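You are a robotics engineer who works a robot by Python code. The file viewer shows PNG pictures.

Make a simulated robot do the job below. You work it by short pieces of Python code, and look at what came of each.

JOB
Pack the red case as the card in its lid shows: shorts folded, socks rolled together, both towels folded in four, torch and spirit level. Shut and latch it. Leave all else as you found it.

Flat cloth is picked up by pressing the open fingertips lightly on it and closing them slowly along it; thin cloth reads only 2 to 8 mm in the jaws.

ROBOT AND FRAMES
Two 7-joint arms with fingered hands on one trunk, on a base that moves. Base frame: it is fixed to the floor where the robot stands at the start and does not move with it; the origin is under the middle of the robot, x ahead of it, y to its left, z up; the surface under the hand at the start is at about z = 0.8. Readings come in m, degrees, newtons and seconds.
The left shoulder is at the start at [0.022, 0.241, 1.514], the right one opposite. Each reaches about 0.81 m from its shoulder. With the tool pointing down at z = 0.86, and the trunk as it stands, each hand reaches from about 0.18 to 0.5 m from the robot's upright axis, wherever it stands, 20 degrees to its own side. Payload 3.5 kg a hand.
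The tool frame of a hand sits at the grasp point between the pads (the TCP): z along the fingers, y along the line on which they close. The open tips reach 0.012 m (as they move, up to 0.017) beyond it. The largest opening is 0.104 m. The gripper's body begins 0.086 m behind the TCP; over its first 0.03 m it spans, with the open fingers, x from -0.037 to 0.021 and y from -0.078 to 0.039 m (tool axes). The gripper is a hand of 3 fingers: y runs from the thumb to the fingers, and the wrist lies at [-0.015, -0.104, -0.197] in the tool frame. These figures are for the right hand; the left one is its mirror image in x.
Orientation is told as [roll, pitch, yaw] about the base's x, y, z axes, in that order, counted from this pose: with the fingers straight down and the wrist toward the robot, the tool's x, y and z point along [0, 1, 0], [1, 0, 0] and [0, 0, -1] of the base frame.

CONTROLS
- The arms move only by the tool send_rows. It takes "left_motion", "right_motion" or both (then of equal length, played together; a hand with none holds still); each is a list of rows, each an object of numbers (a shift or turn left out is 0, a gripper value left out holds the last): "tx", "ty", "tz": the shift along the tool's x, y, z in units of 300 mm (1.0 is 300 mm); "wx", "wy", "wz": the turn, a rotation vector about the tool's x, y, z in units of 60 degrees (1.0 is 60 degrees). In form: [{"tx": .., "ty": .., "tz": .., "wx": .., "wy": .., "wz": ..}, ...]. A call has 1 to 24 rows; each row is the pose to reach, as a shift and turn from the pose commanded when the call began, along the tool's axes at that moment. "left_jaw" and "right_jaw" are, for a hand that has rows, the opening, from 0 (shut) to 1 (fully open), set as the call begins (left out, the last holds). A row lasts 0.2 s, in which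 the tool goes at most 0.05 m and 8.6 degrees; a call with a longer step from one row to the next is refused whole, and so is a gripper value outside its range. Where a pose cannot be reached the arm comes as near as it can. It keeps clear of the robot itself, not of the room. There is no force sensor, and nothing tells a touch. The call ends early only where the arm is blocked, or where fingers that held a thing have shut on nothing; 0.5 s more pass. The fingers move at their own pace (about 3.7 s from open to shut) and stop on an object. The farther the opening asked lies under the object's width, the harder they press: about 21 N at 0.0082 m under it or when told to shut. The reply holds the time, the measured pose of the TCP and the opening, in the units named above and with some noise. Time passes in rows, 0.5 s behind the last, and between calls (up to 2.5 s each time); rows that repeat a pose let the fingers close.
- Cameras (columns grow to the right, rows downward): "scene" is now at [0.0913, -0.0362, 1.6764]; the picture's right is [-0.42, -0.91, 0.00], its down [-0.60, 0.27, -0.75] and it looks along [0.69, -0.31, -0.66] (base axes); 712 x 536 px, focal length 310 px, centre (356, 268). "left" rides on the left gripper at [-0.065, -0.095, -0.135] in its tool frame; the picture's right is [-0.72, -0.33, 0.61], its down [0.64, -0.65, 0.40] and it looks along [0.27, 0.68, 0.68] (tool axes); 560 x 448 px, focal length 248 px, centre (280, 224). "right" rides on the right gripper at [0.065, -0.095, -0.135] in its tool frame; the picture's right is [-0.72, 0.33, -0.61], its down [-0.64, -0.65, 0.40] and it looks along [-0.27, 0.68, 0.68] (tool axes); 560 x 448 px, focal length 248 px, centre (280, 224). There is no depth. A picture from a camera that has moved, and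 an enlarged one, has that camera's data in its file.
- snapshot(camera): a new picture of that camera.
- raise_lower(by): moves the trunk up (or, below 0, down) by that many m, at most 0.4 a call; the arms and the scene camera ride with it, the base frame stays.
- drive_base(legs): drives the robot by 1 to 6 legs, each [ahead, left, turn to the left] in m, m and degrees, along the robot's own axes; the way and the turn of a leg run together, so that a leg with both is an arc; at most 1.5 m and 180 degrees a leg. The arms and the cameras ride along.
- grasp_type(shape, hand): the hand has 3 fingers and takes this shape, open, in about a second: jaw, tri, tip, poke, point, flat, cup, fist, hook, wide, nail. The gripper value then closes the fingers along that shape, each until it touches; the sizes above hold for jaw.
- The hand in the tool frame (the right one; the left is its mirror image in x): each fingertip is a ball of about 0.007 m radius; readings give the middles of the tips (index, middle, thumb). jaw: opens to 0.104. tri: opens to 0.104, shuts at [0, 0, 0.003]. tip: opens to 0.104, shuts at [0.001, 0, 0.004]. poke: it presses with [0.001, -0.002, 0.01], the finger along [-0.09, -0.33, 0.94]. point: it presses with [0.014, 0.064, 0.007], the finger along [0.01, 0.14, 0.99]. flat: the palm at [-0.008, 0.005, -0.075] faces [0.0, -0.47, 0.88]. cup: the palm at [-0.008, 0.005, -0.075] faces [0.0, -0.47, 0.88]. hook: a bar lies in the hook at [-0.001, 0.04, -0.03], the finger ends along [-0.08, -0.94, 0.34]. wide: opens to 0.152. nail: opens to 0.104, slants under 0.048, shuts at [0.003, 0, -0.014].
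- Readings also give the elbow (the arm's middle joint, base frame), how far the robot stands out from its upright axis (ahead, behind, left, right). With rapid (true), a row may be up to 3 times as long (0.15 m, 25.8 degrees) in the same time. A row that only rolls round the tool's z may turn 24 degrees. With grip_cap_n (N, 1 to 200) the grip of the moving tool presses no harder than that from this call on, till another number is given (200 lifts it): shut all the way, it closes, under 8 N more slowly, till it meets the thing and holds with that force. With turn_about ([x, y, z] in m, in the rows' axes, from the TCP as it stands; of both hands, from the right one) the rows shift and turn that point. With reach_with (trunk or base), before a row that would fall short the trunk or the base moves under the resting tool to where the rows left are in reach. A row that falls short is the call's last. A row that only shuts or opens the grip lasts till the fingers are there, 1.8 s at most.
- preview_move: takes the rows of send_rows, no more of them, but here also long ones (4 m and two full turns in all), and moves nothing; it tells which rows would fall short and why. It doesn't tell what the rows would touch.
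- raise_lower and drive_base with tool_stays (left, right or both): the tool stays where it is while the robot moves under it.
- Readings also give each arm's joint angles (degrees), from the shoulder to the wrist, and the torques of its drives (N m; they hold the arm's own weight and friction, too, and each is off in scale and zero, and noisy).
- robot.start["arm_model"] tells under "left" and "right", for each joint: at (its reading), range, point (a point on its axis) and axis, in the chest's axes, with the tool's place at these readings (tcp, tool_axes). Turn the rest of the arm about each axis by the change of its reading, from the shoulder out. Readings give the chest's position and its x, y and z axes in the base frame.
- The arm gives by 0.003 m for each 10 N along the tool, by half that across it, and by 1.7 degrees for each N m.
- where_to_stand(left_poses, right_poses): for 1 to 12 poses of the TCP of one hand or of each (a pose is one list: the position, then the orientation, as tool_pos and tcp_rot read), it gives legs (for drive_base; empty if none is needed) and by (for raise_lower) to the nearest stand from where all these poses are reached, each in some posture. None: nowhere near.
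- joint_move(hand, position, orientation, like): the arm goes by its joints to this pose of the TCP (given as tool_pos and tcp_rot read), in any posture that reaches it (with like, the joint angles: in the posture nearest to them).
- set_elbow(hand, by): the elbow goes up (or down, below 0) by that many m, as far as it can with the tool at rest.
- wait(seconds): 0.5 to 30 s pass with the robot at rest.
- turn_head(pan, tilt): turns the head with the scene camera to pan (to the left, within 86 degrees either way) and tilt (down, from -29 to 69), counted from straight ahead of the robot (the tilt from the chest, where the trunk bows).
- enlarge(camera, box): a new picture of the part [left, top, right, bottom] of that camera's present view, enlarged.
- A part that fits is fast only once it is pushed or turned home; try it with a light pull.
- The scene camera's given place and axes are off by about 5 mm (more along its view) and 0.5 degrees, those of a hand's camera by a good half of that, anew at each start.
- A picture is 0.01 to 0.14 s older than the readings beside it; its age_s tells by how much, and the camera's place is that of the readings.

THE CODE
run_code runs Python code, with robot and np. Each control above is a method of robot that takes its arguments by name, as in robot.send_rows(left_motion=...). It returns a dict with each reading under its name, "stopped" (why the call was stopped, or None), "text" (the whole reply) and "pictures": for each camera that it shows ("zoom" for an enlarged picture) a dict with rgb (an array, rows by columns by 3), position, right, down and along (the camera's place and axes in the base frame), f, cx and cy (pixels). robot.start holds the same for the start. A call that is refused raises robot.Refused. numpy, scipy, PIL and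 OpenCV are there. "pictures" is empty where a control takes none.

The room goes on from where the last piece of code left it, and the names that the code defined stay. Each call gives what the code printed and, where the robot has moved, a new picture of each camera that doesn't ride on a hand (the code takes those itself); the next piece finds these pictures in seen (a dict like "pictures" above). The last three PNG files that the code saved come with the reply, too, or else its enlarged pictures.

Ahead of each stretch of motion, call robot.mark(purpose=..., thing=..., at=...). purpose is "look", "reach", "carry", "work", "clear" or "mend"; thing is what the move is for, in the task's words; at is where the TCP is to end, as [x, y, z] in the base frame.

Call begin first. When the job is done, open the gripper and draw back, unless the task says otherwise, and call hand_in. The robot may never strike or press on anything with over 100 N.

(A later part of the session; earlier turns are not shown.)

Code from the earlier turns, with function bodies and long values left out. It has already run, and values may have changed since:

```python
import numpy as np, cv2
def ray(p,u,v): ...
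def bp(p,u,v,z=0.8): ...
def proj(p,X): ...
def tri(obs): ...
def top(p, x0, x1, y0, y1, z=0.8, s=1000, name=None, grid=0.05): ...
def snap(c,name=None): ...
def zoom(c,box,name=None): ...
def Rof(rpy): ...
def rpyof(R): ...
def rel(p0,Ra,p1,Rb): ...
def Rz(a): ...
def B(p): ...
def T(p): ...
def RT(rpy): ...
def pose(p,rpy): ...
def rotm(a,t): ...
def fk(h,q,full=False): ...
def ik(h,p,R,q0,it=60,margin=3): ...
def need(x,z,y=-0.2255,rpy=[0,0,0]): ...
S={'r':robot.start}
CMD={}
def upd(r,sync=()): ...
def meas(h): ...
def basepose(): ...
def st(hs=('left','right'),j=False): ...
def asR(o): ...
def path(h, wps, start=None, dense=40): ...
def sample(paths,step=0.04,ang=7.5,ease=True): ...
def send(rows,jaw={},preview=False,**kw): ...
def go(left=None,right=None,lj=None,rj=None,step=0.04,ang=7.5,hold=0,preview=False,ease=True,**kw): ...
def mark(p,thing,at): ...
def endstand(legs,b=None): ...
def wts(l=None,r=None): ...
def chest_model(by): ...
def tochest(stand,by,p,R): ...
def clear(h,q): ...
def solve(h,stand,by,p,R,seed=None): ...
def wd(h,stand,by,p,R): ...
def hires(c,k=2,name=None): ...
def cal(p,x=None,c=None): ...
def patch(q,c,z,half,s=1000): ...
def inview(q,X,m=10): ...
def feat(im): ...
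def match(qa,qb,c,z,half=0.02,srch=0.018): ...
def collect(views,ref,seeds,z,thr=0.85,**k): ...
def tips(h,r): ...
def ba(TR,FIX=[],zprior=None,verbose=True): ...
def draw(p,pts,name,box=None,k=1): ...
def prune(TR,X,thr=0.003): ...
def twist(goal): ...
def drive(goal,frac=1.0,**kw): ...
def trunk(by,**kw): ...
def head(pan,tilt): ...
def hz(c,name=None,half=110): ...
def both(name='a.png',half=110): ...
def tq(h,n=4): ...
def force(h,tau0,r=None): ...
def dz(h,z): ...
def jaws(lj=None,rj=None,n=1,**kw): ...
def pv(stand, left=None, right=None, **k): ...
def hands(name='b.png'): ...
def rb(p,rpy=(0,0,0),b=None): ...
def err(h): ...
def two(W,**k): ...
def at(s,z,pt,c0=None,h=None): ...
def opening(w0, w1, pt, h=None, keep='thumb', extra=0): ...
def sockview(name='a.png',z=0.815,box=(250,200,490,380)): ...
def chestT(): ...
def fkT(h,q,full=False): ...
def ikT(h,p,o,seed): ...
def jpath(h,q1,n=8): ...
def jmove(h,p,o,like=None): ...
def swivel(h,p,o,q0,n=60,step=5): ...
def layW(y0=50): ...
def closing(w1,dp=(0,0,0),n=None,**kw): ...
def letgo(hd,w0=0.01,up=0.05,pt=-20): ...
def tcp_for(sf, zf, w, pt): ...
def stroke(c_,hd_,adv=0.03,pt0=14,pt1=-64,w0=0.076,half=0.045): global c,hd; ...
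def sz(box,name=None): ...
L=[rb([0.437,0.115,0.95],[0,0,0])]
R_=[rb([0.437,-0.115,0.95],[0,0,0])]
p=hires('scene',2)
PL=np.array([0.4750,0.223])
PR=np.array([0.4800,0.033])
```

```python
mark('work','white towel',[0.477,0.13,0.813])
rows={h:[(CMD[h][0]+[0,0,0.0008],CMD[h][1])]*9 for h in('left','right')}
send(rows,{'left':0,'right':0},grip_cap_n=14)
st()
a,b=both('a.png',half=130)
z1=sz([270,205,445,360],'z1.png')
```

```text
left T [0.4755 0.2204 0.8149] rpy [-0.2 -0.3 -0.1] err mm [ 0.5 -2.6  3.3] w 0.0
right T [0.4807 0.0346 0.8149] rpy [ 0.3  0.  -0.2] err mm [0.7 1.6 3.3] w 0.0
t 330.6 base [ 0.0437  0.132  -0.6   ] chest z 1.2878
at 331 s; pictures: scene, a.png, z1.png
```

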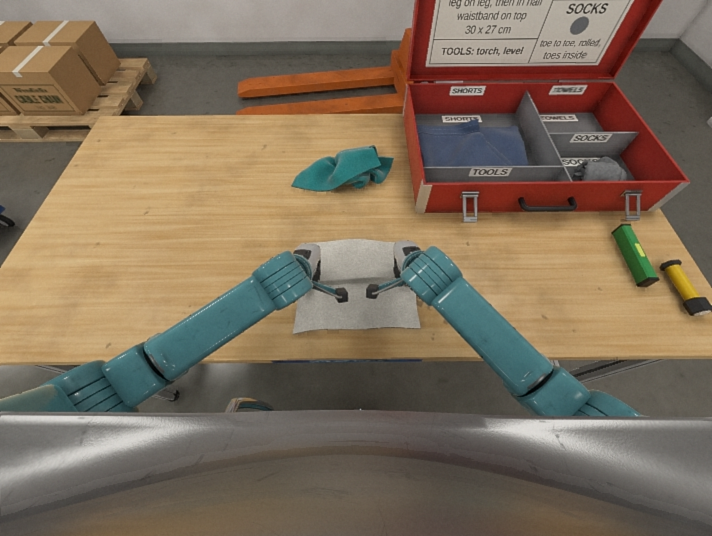

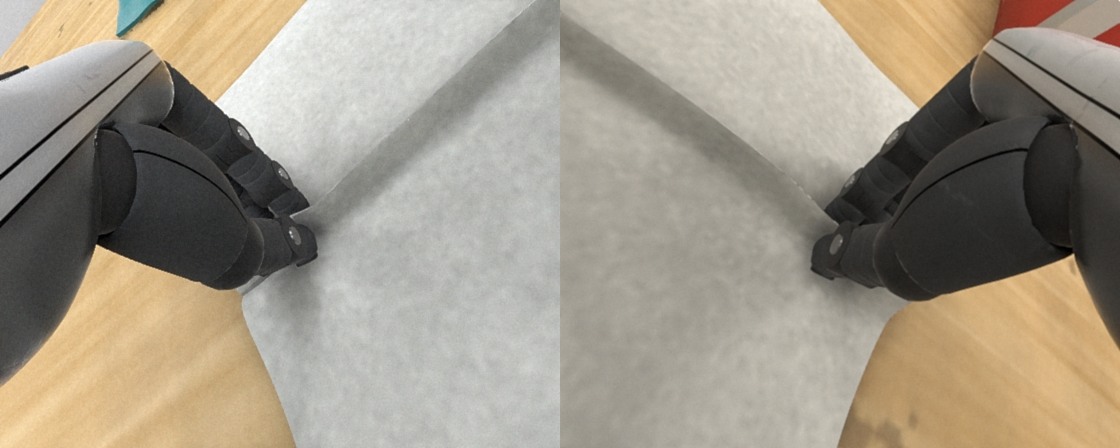

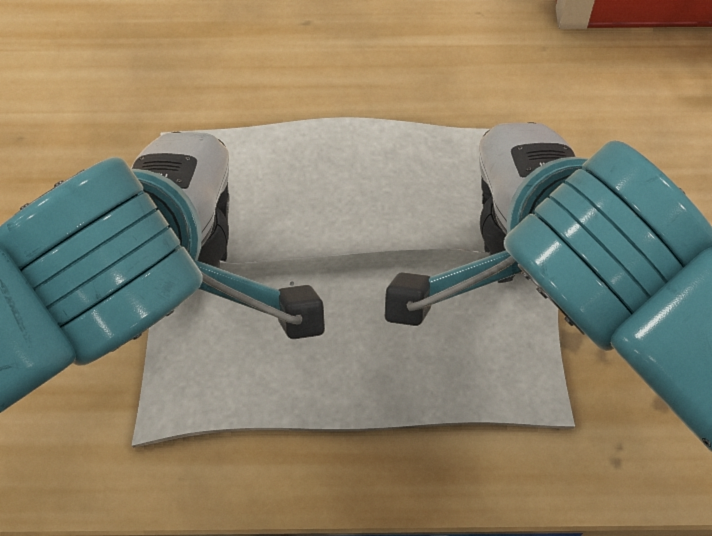

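```python
go(left=[([0.475,0.223,0.90],[0,0,0]),([0.50,0.223,0.95],[0,0,0])],right=[([0.48,0.033,0.90],[0,0,0]),([0.50,0.033,0.95],[0,0,0])],step=0.02)
st()
a,b=both('a.png',half=170)
z1=sz([270,185,445,340],'z1.png')
```

```text
left T [0.5007 0.2218 0.9511] rpy [ 0.1  0.  -0.1] err mm [ 0.7 -1.2  1.1] w 0.0
right T [0.5009 0.0333 0.9508] rpy [ 0.1  0.  -0.2] err mm [0.9 0.3 0.8] w 0.0
t 332.9 base [ 0.0437  0.132  -0.6   ] chest z 1.2876
at 333 s; pictures: scene, a.png, z1.png
```

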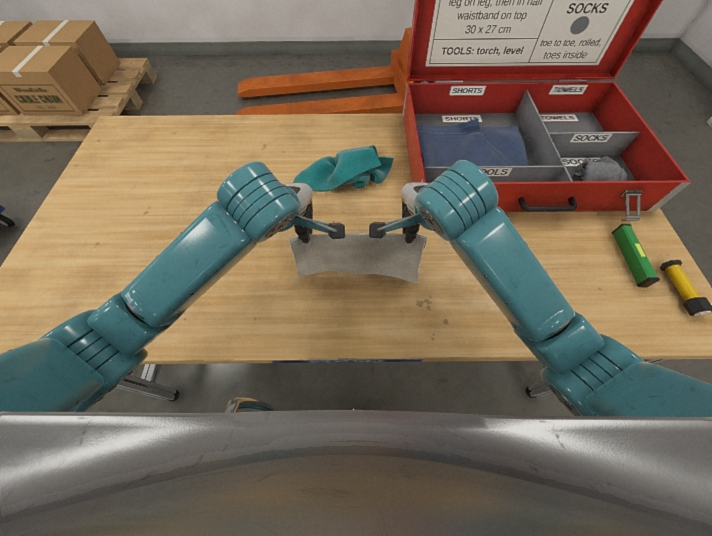

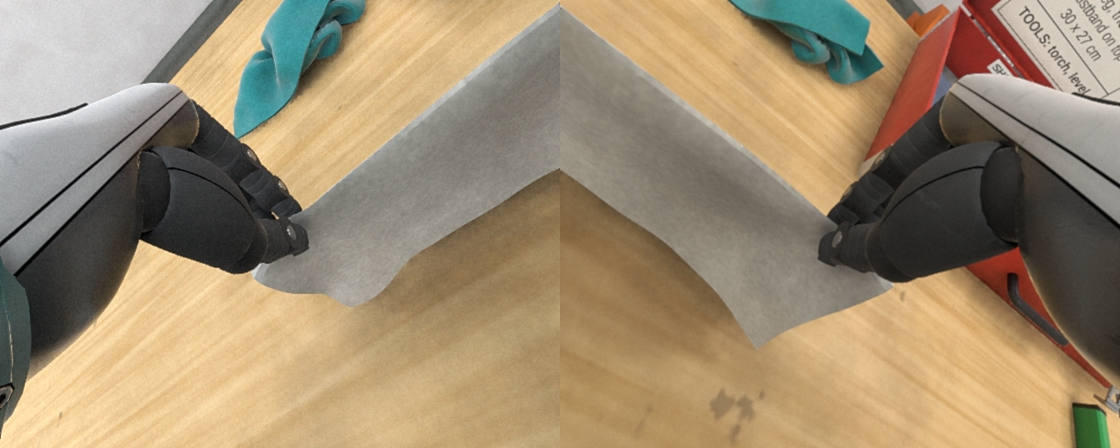

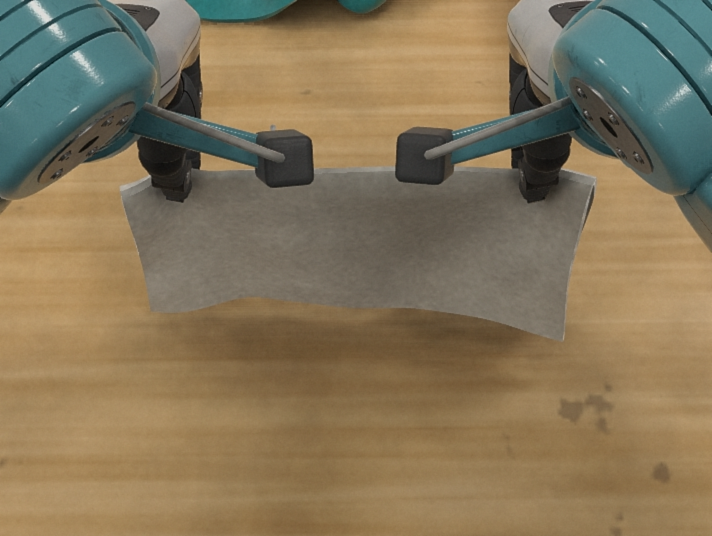

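```python
ca,cb,cz=cal(a),cal(b),cal(z1)
print('right corner',tri([(cz,564,340),(cb,758-560,347)]))
print('left corner',tri([(cz,153,311),(ca,358,306)]))
print('right crease end',tri([(cz,596,178),(cb,891-560,288)]))
print('left crease end',tri([(cz,121,188),(ca,256,275)]))
a2,b2=hands('b.png')
```

```text
right corner (array([ 0.4622, -0.0029,  0.823 ]), [array([ 0.4, -0.3]), array([-0.5,  0. ])])
left corner (array([0.4845, 0.2523, 0.8191]), [array([2. , 1.3]), array([-1.9, -0. ])])
right crease end (array([0.4855, 0.0014, 0.9589]), [array([-0.2,  1.1]), array([ 0.9, -0.8])])
left crease end (array([0.4868, 0.2491, 0.9494]), [array([0.5, 1.5]), array([-1.2, -0.9])])
at 335 s; pictures: b.png
```

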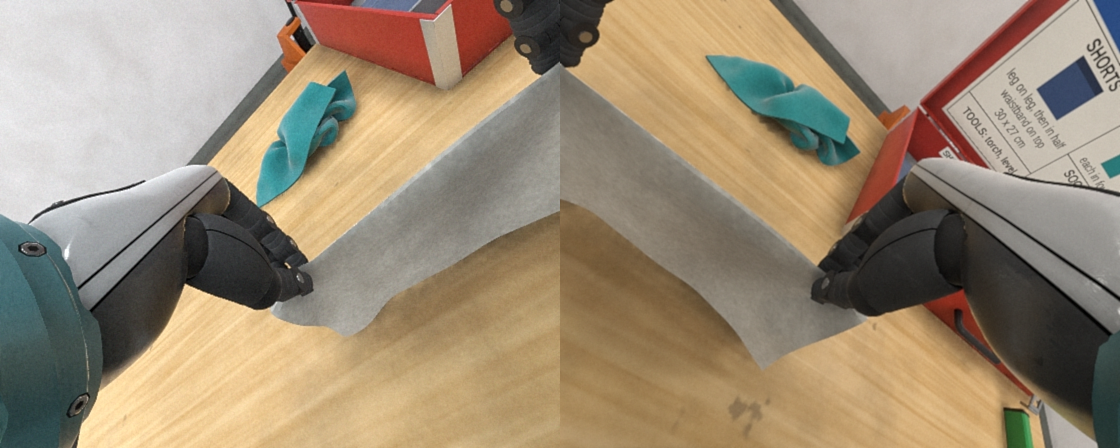

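```python
prof=[(0.60,0.951,0),(0.63,0.945,0),(0.61,0.933,-3),(0.565,0.918,-10),(0.52,0.885,-22),(0.485,0.848,-34),(0.465,0.827,-40)]
L=[([u,0.2235,z],[0,pt,0]) for u,z,pt in prof]; R_=[([u,0.0325,z],[0,pt,0]) for u,z,pt in prof]
print(go(left=L,right=R_,preview=True))
go(left=L,right=R_,step=0.02)
st(j=True)
a,b=both('a.png',half=170)
z1=sz([270,185,445,340],'z1.png')
```

```text
every row is in reach
left T [0.4657 0.2222 0.8281] rpy [ -0.3 -40.2   0.2] err mm [ 0.7 -1.3  1.1] w 0.0
   q [5.6, 22.2, -59.3, 95.9, -69.9, -57.3, 96.9] tq [3.85, 1.31, 2.39, 4.07, -0.76, -0.7, -0.04] elbow [0.1161 0.4621 0.998 ]
right T [0.4654 0.0331 0.8281] rpy [  0.2 -40.1  -0.2] err mm [0.4 0.6 1.1] w 0.0
   q [1.4, 19.6, -52.7, 95.8, -72.9, -50.9, 94.5] tq [4.64, 1.64, 2.9, 5.42, -0.52, -0.64, -0.04] elbow [ 0.0905 -0.1893  0.994 ]
t 339.0 base [ 0.0437  0.132  -0.6   ] chest z 1.2879
at 339 s; pictures: scene, a.png, z1.png
```

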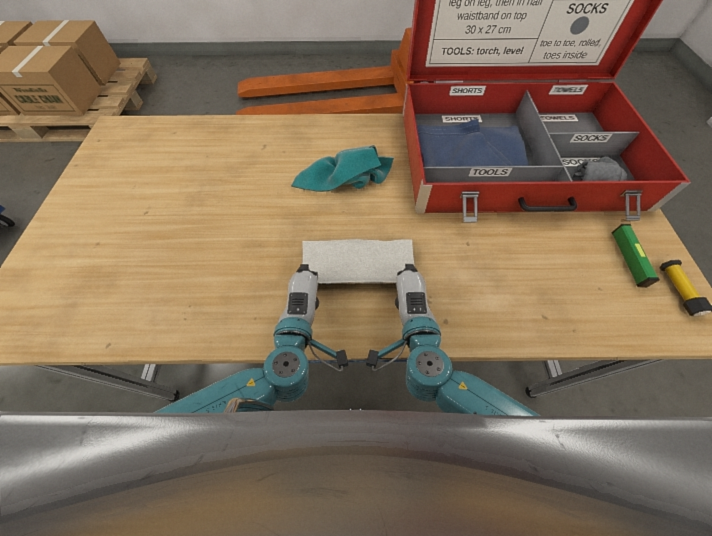

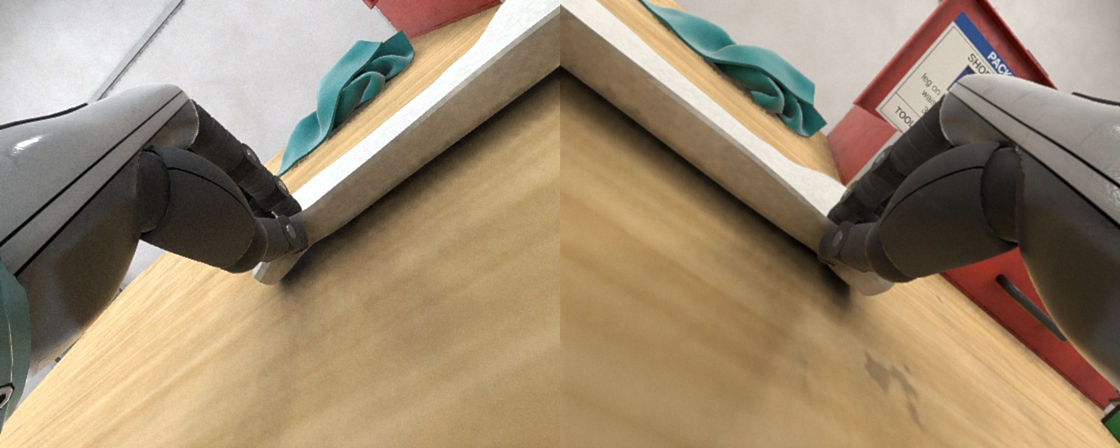

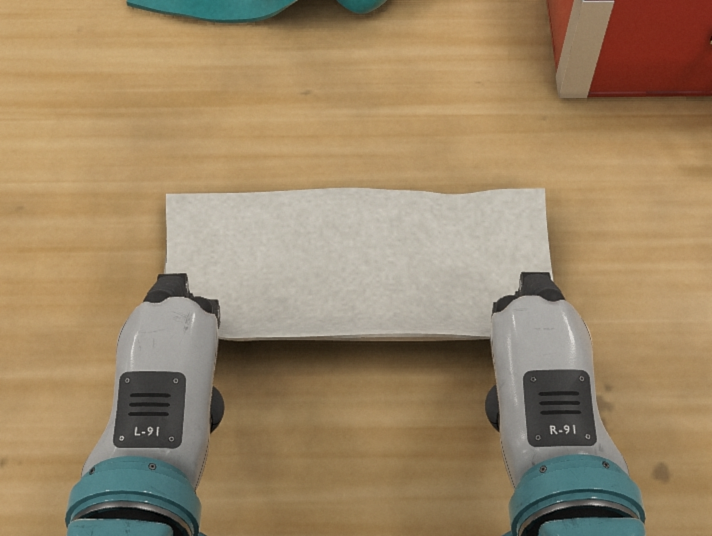

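```python
mark('clear','white towel',[0.41,0.13,0.87])
rows={h:[(CMD[h][0]+np.array([-0.001*i,0,0.0006*i]),CMD[h][1]) for i in range(1,6)] for h in('left','right')}
send(rows,{'left':0.03,'right':0.03})
go(left=[([0.43,0.2235,0.838],[0,-40,0]),([0.42,0.25,0.89],[0,-25,0])],right=[([0.43,0.0325,0.838],[0,-40,0]),([0.42,0.0325,0.89],[0,-25,0])],step=0.025)
st()
a,b=both('a.png',half=170)
z1=sz([270,185,445,340],'z1.png')
top(cal(z1),0.38,0.66,-0.05,0.31,z=0.806,s=2500,name='t.png',grid=0.05)
```

```text
left T [0.4203 0.2493 0.8903] rpy [ -0.1 -25.2   0.1] err mm [ 0.3 -0.7  0.3] w 0.0309
right T [0.4202 0.0324 0.8911] rpy [ -0.1 -25.   -0. ] err mm [ 0.2 -0.1  1.1] w 0.0304
t 342.1 base [ 0.0437  0.132  -0.6   ] chest z 1.2875
at 342 s; pictures: scene, a.png, z1.png, t.png
```

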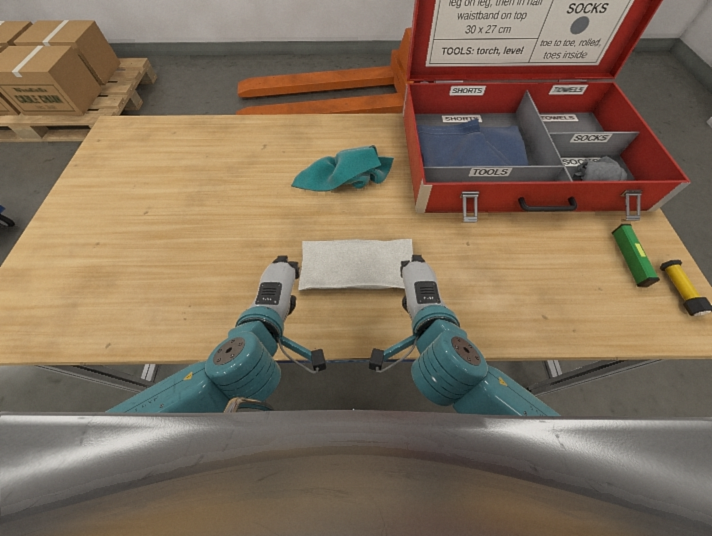

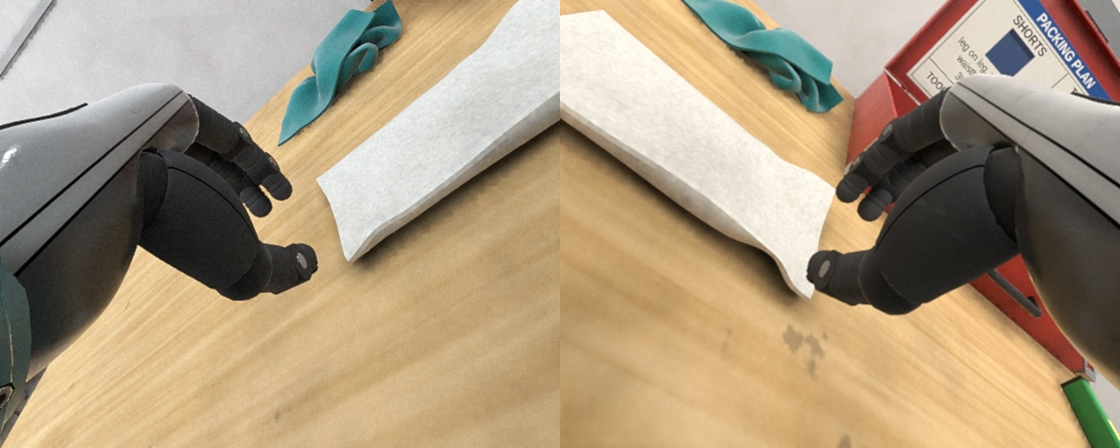

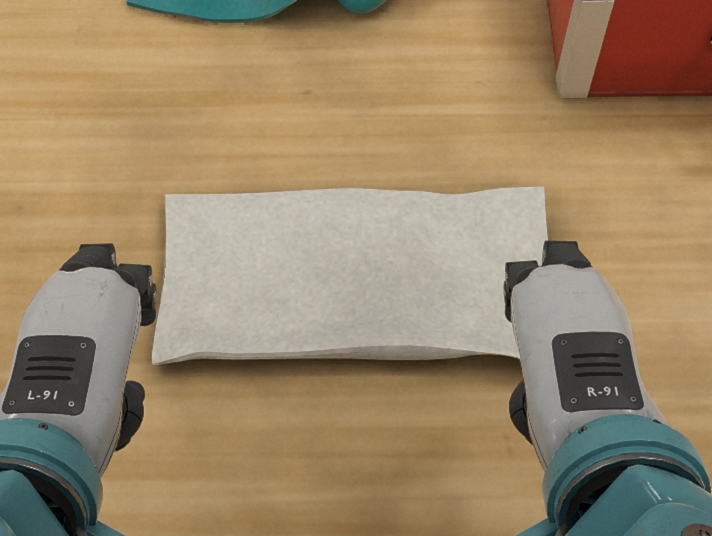

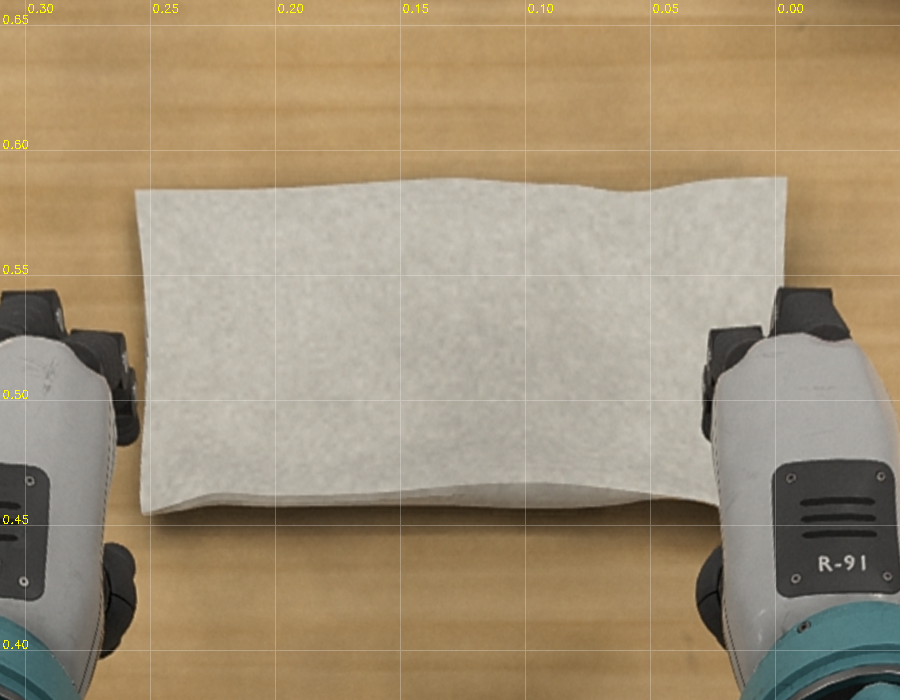

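```python
P2=np.array([0.521,0.1255])
WR=[([0.47,0.06,0.90],[0,0,35]),([*P2,0.865],[0,0,90]),([*P2,0.825],[0,0,90])]
WL=[([0.42,0.30,0.93],[0,-15,0]),([0.42,0.34,0.97],[0,-10,0]),([0.42,0.35,0.98],[0,-10,0])]
print(go(left=WL,right=WR,preview=True))
b0=basepose()
for p,o in WR: print(solve('right',b0,-0.226,p,o))
```

```text
left hand would fall short: row 16 (row 16: joint 4 at its end (1 is at the shoulder); short by 0.008 m and 0.0 degrees; the last pose is in reach with the trunk moved by 0.05 m; with reach_with the robot looks for a place from which the rows are in reach)
(array([ 15.1154,   9.421 , -27.7279, 111.9106,  16.5451, -79.7009,
        -2.3378]), np.float64(0.37339357165736287))
(array([ 35.9776,  -8.8323, -14.4697,  65.6477,  35.6447, -87.2322,
       -71.7838]), np.float64(0.5189634561645732))
(array([ 36.164 ,  -9.0329, -14.2124,  57.0768,  35.9363, -80.5291,
       -76.794 ]), np.float64(0.5374834134263243))
at 342 s; pictures: scene
```

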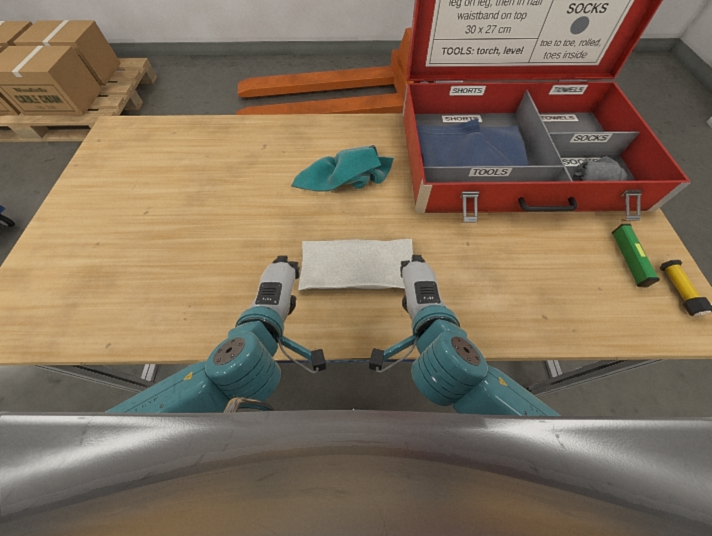

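```python
mark('reach','white towel',[*P2,0.814])
WL=[([0.44,0.29,0.92],[0,-15,0]),([0.465,0.33,0.955],[0,-10,0]),([0.47,0.335,0.96],[0,-10,0])]
go(left=WL,right=WR,rj=0.065)
go(right=dz('right',0.8130),step=0.005)
st(j=True)
a,b=hands('b.png')
z1=sz([270,185,445,340],'z1.png')
```

```text
left T [0.4701 0.334  0.9604] rpy [  0.  -10.3  -0.1] err mm [ 0.1 -1.   0.4] w 0.0309
   q [16.7, 43.3, -36.7, 133.2, 6.4, -80.6, 53.2] tq [6.01, 4.21, 3.63, 3.84, -0.49, 0.48, 0.03] elbow [0.1678 0.5637 1.065 ]
right T [0.5221 0.1259 0.8168] rpy [-0.1 -0.4 89.9] err mm [1.1 0.4 3.8] w 0.0649
   q [49.5, 8.1, -59.7, 54.6, 76.2, -59.2, -64.2] tq [13.07, -1.46, 2.77, 3.69, 0.09, 0.16, 0.02] elbow [ 0.3129 -0.1312  1.084 ]
t 346.9 base [ 0.0437  0.1319 -0.6   ] chest z 1.2874
at 347 s; pictures: scene, b.png, z1.png
```

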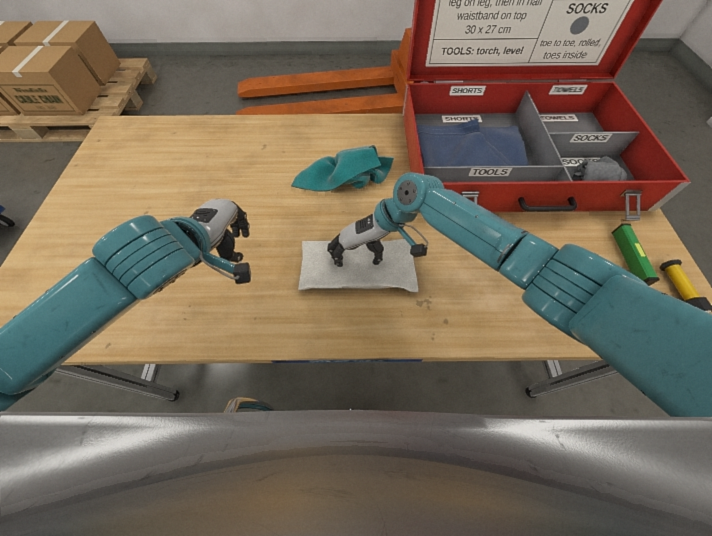

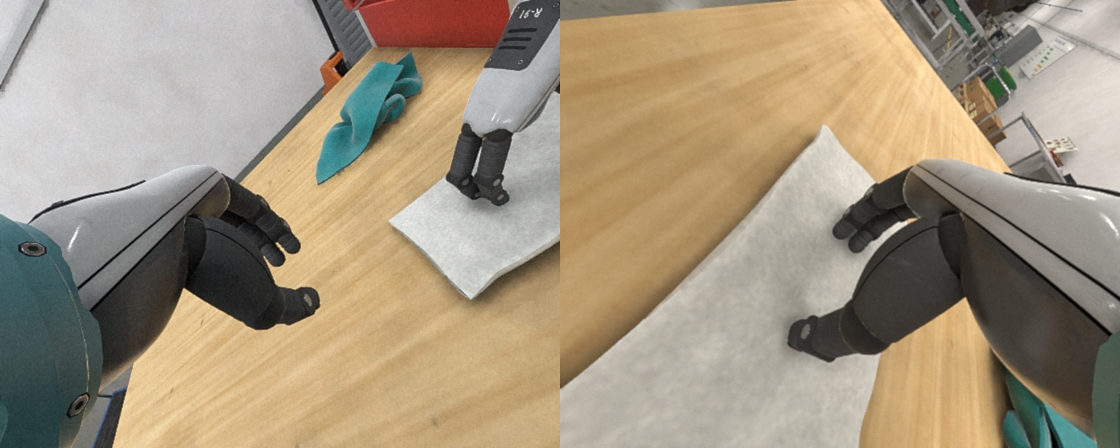

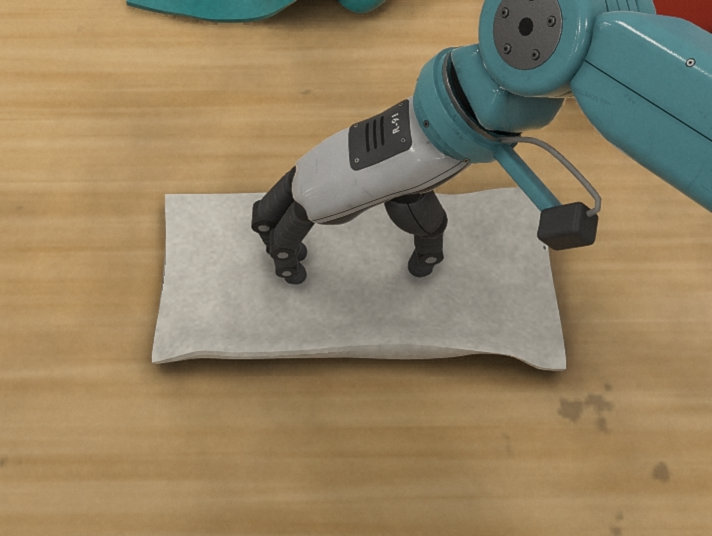

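```python
mark('work','white towel',[*P2,0.814])
send({'right':[(CMD['right'][0]+[0,0,0.001],CMD['right'][1])]*12},{'right':0},grip_cap_n=16)
st(('right',))
a,b=hands('b.png')
z1=sz([270,185,445,340],'z1.png')
```

```text
right T [0.5221 0.1278 0.8176] rpy [-0.1 -0.4 89.9] err mm [1.1 2.3 3.6] w 0.0065
t 349.8 base [ 0.0437  0.132  -0.6   ] chest z 1.2873
at 350 s; pictures: scene, b.png, z1.png
```

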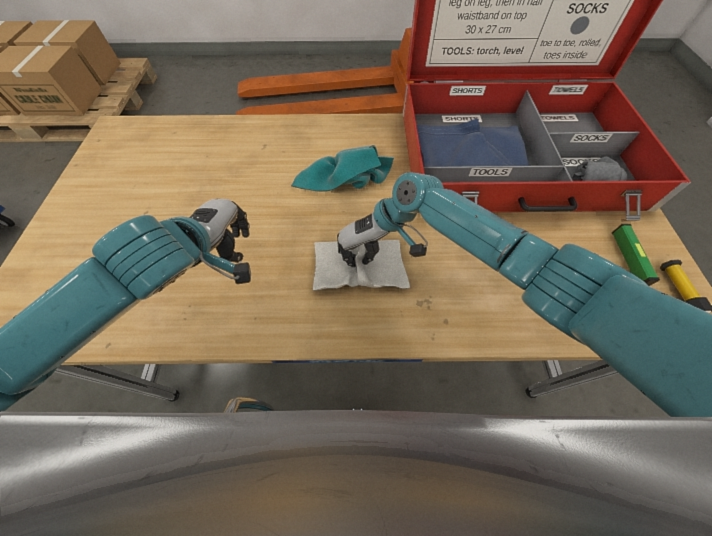

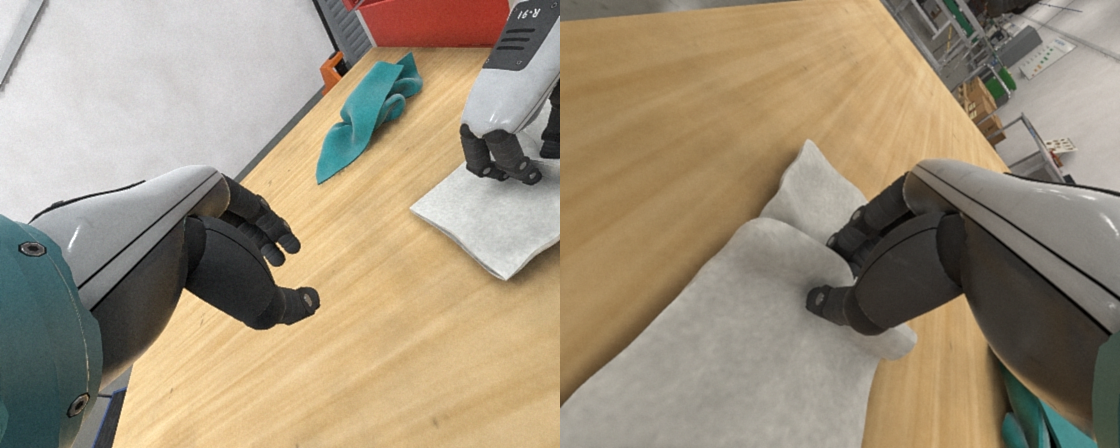

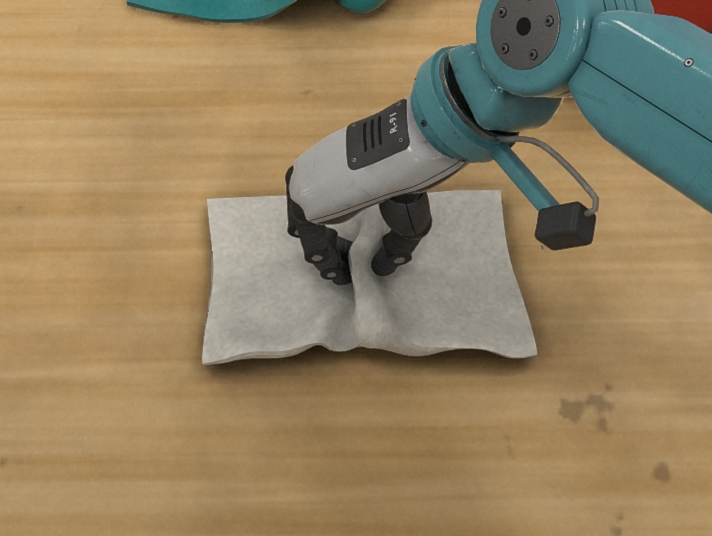

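```python
mark('carry','white towel',[0.96,-0.5,0.85])
go(right=[([*P2,0.87],[0,0,90]),([*P2,0.955],[0,0,90])],step=0.02)
st(('right',))
a,b=hands('b.png')
z1=sz([280,165,440,305],'z1.png')
```

```text
right T [0.5216 0.1248 0.9554] rpy [ 0.  -0.2 89.9] err mm [ 0.6 -0.7  0.4] w 0.0
t 352.3 base [ 0.0437  0.132  -0.6   ] chest z 1.2875
at 353 s; pictures: scene, b.png, z1.png
```

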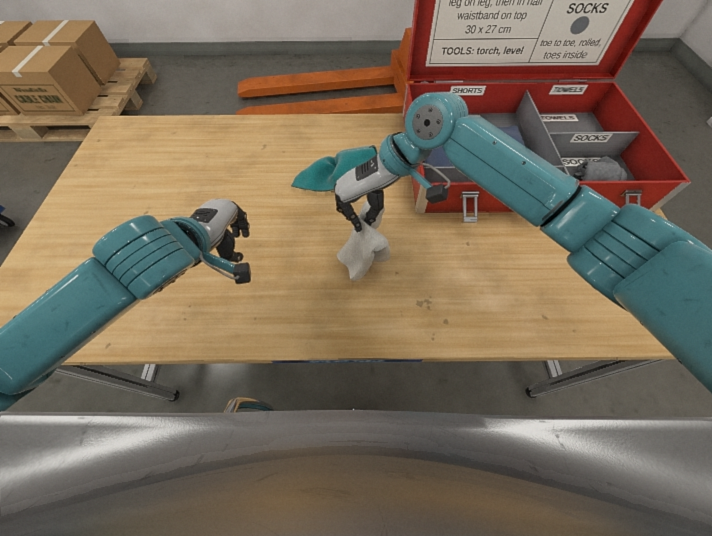

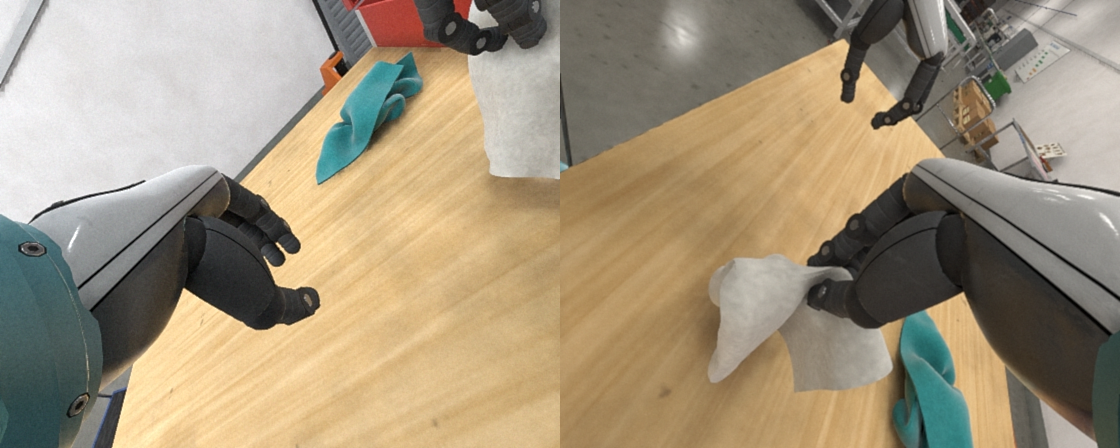

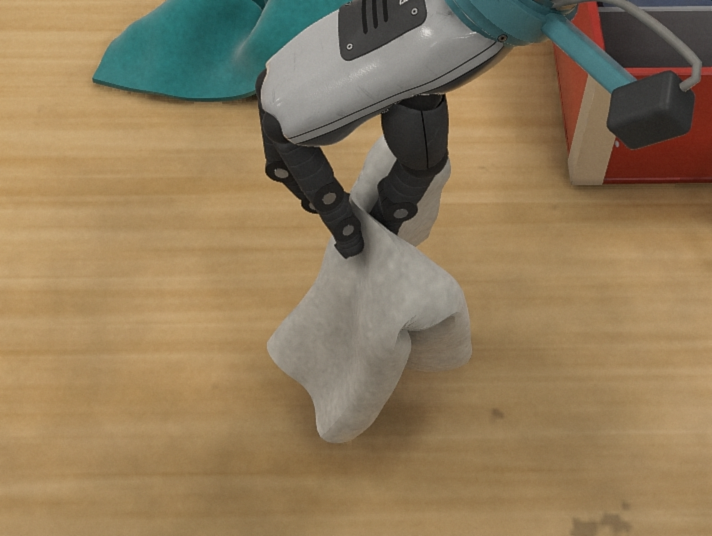

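```python
z2=zoom('right',[120,220,370,420],'z2.png'); z2['cam']='right'; z2['r']=S['r']
z3=zoom('left',[360,20,560,220],'z3.png'); z3['cam']='left'; z3['r']=S['r']
z1=sz([315,195,415,290],'z1.png')
```

```text
at 354 s; pictures: z2.png, z3.png, z1.png
```

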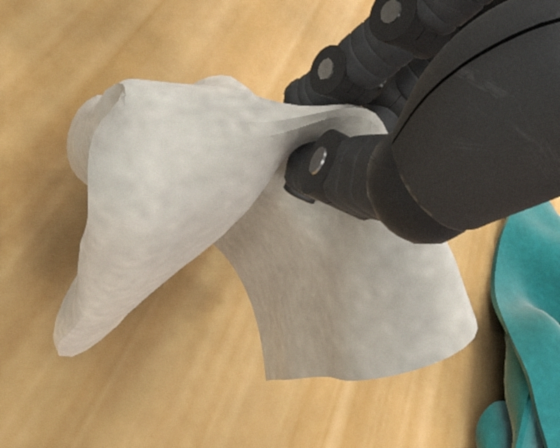

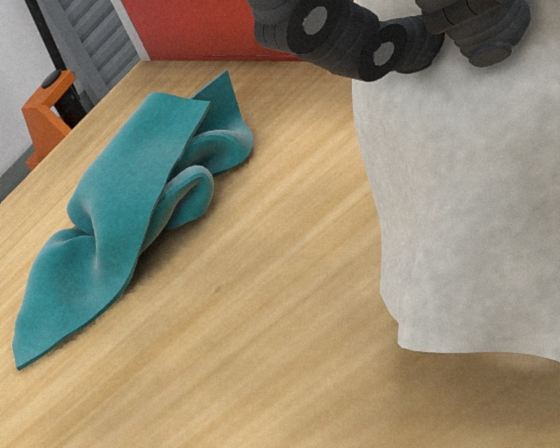

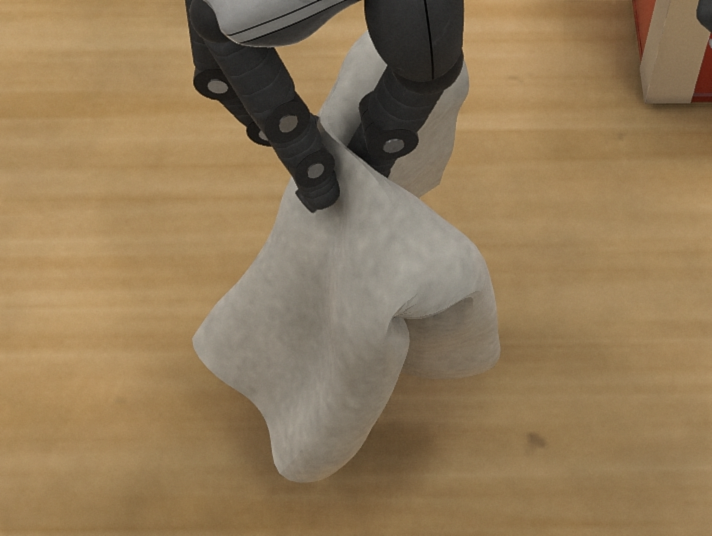

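```python
c1,c2,c3=cal(z1),cal(z2),cal(z3)
print('near lobe',tri([(c1,295,478),(c2,70,140)]))
print('right lobe',tri([(c1,495,368),(c2,62,352)]))
print('left lobe',tri([(c1,193,340),(c2,222,77)]))
print('kink',tri([(c1,398,317),(c2,120,88)]))
print('far right corner',tri([(c1,440,183),(c2,267,380)]))
print('far crease end',tri([(c1,367,32),(c2,476,330)]), tri([(c1,467,85),(c2,476,330)]))
for z in (0.81,0.83,0.85): print('far left corner',bp(c3,400,346,z))
```

```text
near lobe (array([0.4745, 0.13  , 0.812 ]), [array([7.3, 5.5]), array([ 8.4, -3.2])])
right lobe (array([0.5164, 0.0567, 0.8309]), [array([-5. , -2.9]), array([-6.6,  4.3])])
left lobe (array([0.5047, 0.1689, 0.8651]), [array([3. , 4.2]), array([ 4.3, -0.7])])
kink (array([0.4673, 0.0994, 0.9417]), [array([-2.6, -2.6]), array([-5. ,  1.3])])
far right corner (array([0.5795, 0.0765, 0.8661]), [array([-1.8, -2.9]), array([-3.6,  0.8])])
far crease end (array([0.598 , 0.105 , 0.9392]), [array([  2.6, -17.9]), array([-18.7,  -9.6])]) (array([0.5291, 0.0753, 0.999 ]), [array([  8. , -39.1]), array([-62.4, -36.1])])
far left corner [0.5492 0.1473 0.81  ]
far left corner [0.5345 0.1564 0.83  ]
far left corner [0.5199 0.1656 0.85  ]
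at 354 s; pictures: none, as the robot has not moved
```

```python
go(right=[([0.53,0.115,1.0],[0,0,80]),([0.55,0.08,1.04],[0,-10,15])],step=0.02,ang=5)
st(('right',),j=True)
a,b=hands('b.png')
z1=sz([300,140,470,300],'z1.png')
```

```text
right T [0.5507 0.0798 1.0408] rpy [ 0.2 -9.9 14.9] err mm [ 0.7 -0.2  0.8] w 0.0
   q [50.6, 20.7, -52.8, 112.8, 19.4, -86.8, 45.6] tq [14.53, -1.54, 6.05, 4.24, -0.37, 0.3, 0.09] elbow [ 0.3093 -0.1978  1.099 ]
t 357.9 base [ 0.0437  0.132  -0.6   ] chest z 1.2877
at 358 s; pictures: scene, b.png, z1.png
```

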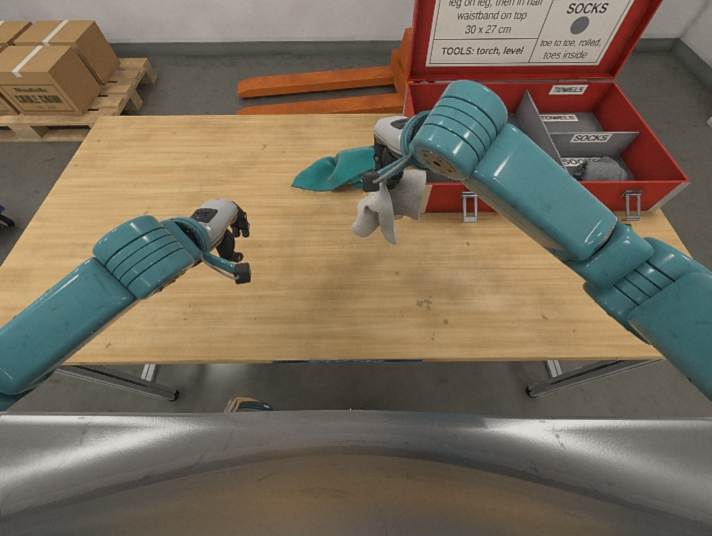

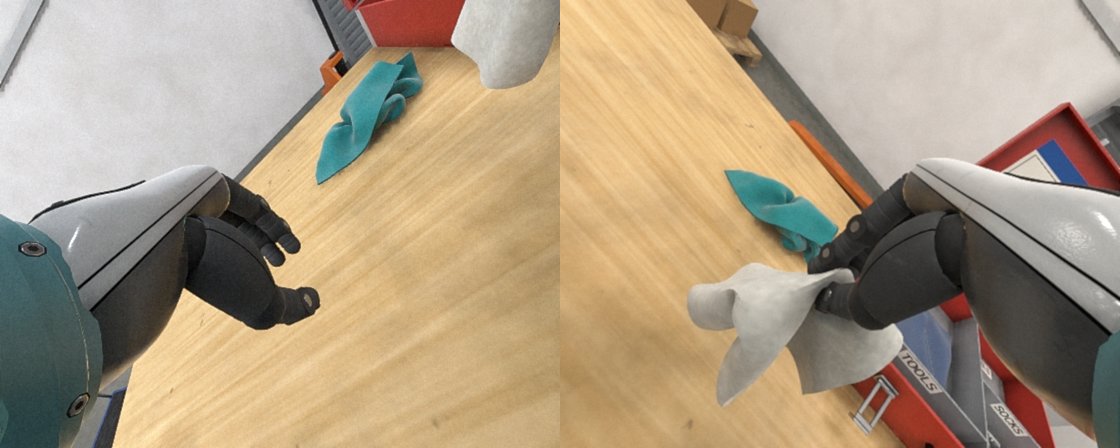

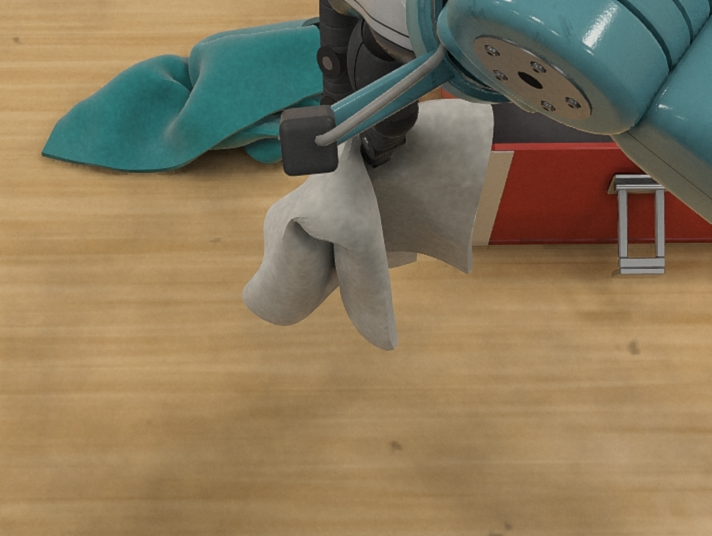

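```python
c1,ca,cb=cal(z1),cal(a),cal(b)
print('TCP',meas('right')[0])
print('lobe A',tri([(c1,391,348),(cb,724-560,404)]))
print('lobe B',tri([(c1,280,323),(cb,700-560,325)]), tri([(c1,280,323),(ca,505,88)]))
print('panel corner',tri([(c1,471,273),(cb,803-560,393)]))
print('panel top',tri([(c1,493,104),(cb,900-560,345)]))
z2=zoom('right',[110,230,360,430],'z2.png'); z2['cam']='right'; z2['r']=S['r']
z3=zoom('left',[430,0,560,104],'z3.png'); z3['cam']='left'; z3['r']=S['r']
z1=sz([340,160,440,255],'z1.png')
```

```text
TCP [0.5507 0.0798 1.0408]
lobe A (array([0.4992, 0.0517, 0.9174]), [array([ 1. , -0.4]), array([-0.7, -0.3])])
lobe B (array([0.5316, 0.1125, 0.8969]), [array([5.1, 0.3]), array([-2.1, -2.7])]) (array([0.5389, 0.1173, 0.8961]), [array([-2.9, -8.6]), array([7.5, 2. ])])
panel corner (array([0.5422, 0.0042, 0.9315]), [array([-0.,  0.]), array([ 0., -0.])])
panel top (array([0.5571, 0.011 , 1.0436]), [array([0. , 3.6]), array([ 1.6, -1.9])])
at 359 s; pictures: z2.png, z3.png, z1.png
```

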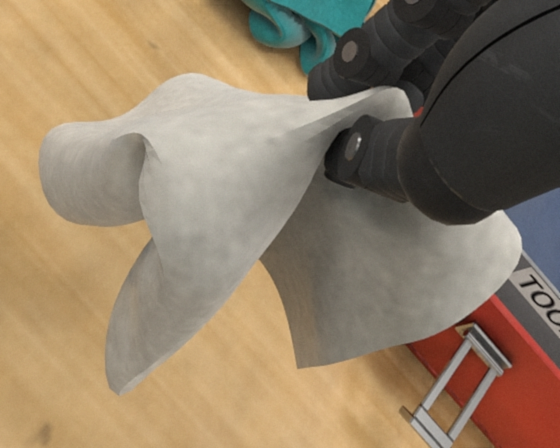

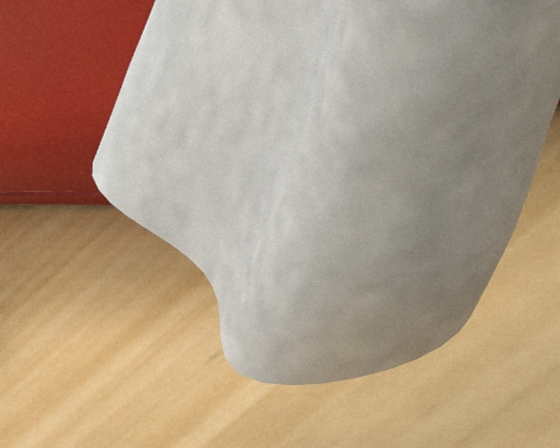

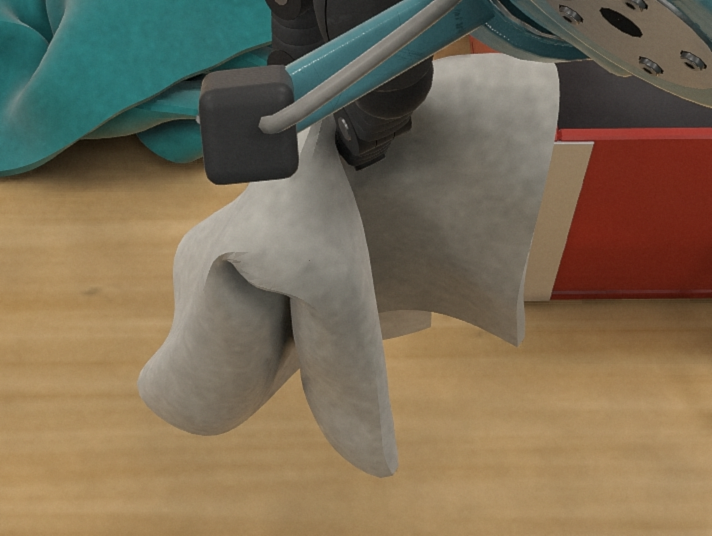

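```python
mark('work','white towel',[0.44,0.10,0.828])
W=[([0.60,0.15,0.99],[0,-5,5]),([0.62,0.185,0.945],[0,0,0]),([0.62,0.16,0.922],[0,0,0]),([0.61,0.115,0.915],[0,0,0]),([0.57,0.10,0.905],[0,-8,0])]
go(right=W,step=0.02)
st(('right',),j=True)
z2=zoom('right',[90,200,370,430],'z2.png'); z2['cam']='right'; z2['r']=S['r']
z3=snap('left','z3.png')
z1=sz([300,180,430,290],'z1.png')
```

```text
right T [0.5707 0.0997 0.9056] rpy [ 0.  -8.1 -0. ] err mm [ 0.7 -0.3  0.6] w 0.0
   q [52.4, 15.4, -74.2, 90.7, 7.6, -76.4, 72.5] tq [15.13, -1.93, 6.08, 4.8, -0.48, 0.22, 0.09] elbow [ 0.3148 -0.1663  1.093 ]
t 362.3 base [ 0.0437  0.132  -0.6   ] chest z 1.2871
at 363 s; pictures: scene, z2.png, z3.png, z1.png
```

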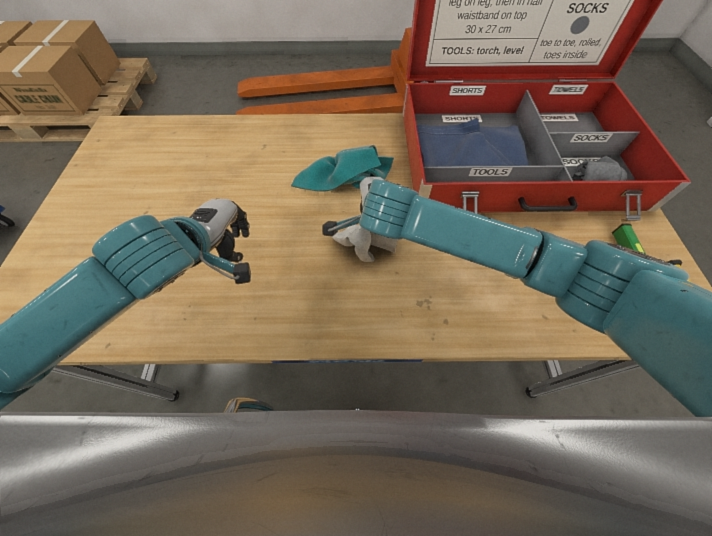

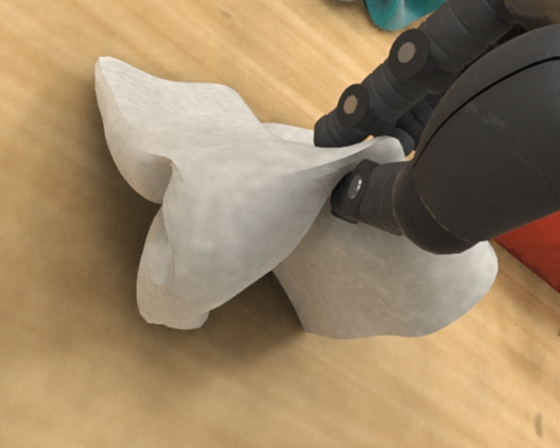

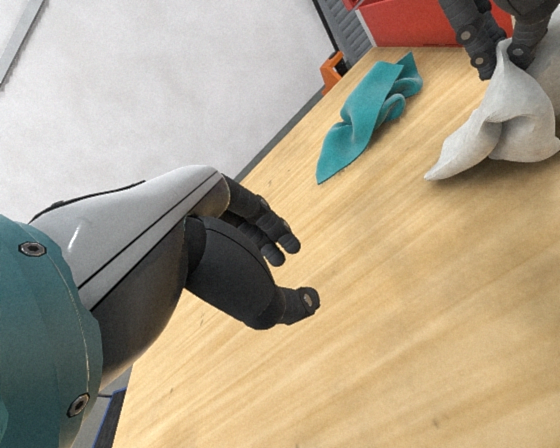

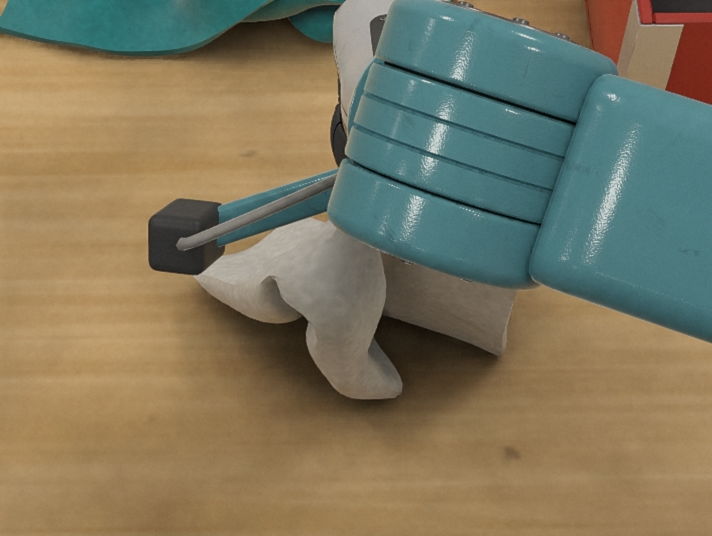

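```python
z3=zoom('left',[400,40,560,200],'z3.png'); z3['cam']='left'; z3['r']=S['r']
c1,c2,c3=cal(z1),cal(z2),cal(z3)
print('B tip',tri([(c1,195,275),(c2,100,58)]))
print('A tip',tri([(c1,400,388),(c2,205,322)]))
print('A knee',tri([(c1,350,396),(c2,145,318)]))
print('kink',tri([(c1,270,277),(c2,168,157)]))
print('panel corner',tri([(c1,503,355),(c2,308,333)]))
```

```text
B tip (array([0.621 , 0.1915, 0.776 ]), [array([-4.2, -2.7]), array([1.7, 4.7])])
A tip (array([0.5344, 0.0866, 0.8033]), [array([ 1.4, -1.6]), array([-2.6,  1. ])])
A knee (array([0.5229, 0.111 , 0.814 ]), [array([ 0.3, -0.3]), array([-0.6,  0.1])])
kink (array([0.5402, 0.1464, 0.8836]), [array([ 0.1, -0.1]), array([-0.2,  0. ])])
panel corner (array([0.5536, 0.037 , 0.8012]), [array([ 0.3, -0.6]), array([-0.6,  0.4])])
at 363 s; pictures: z3.png
```

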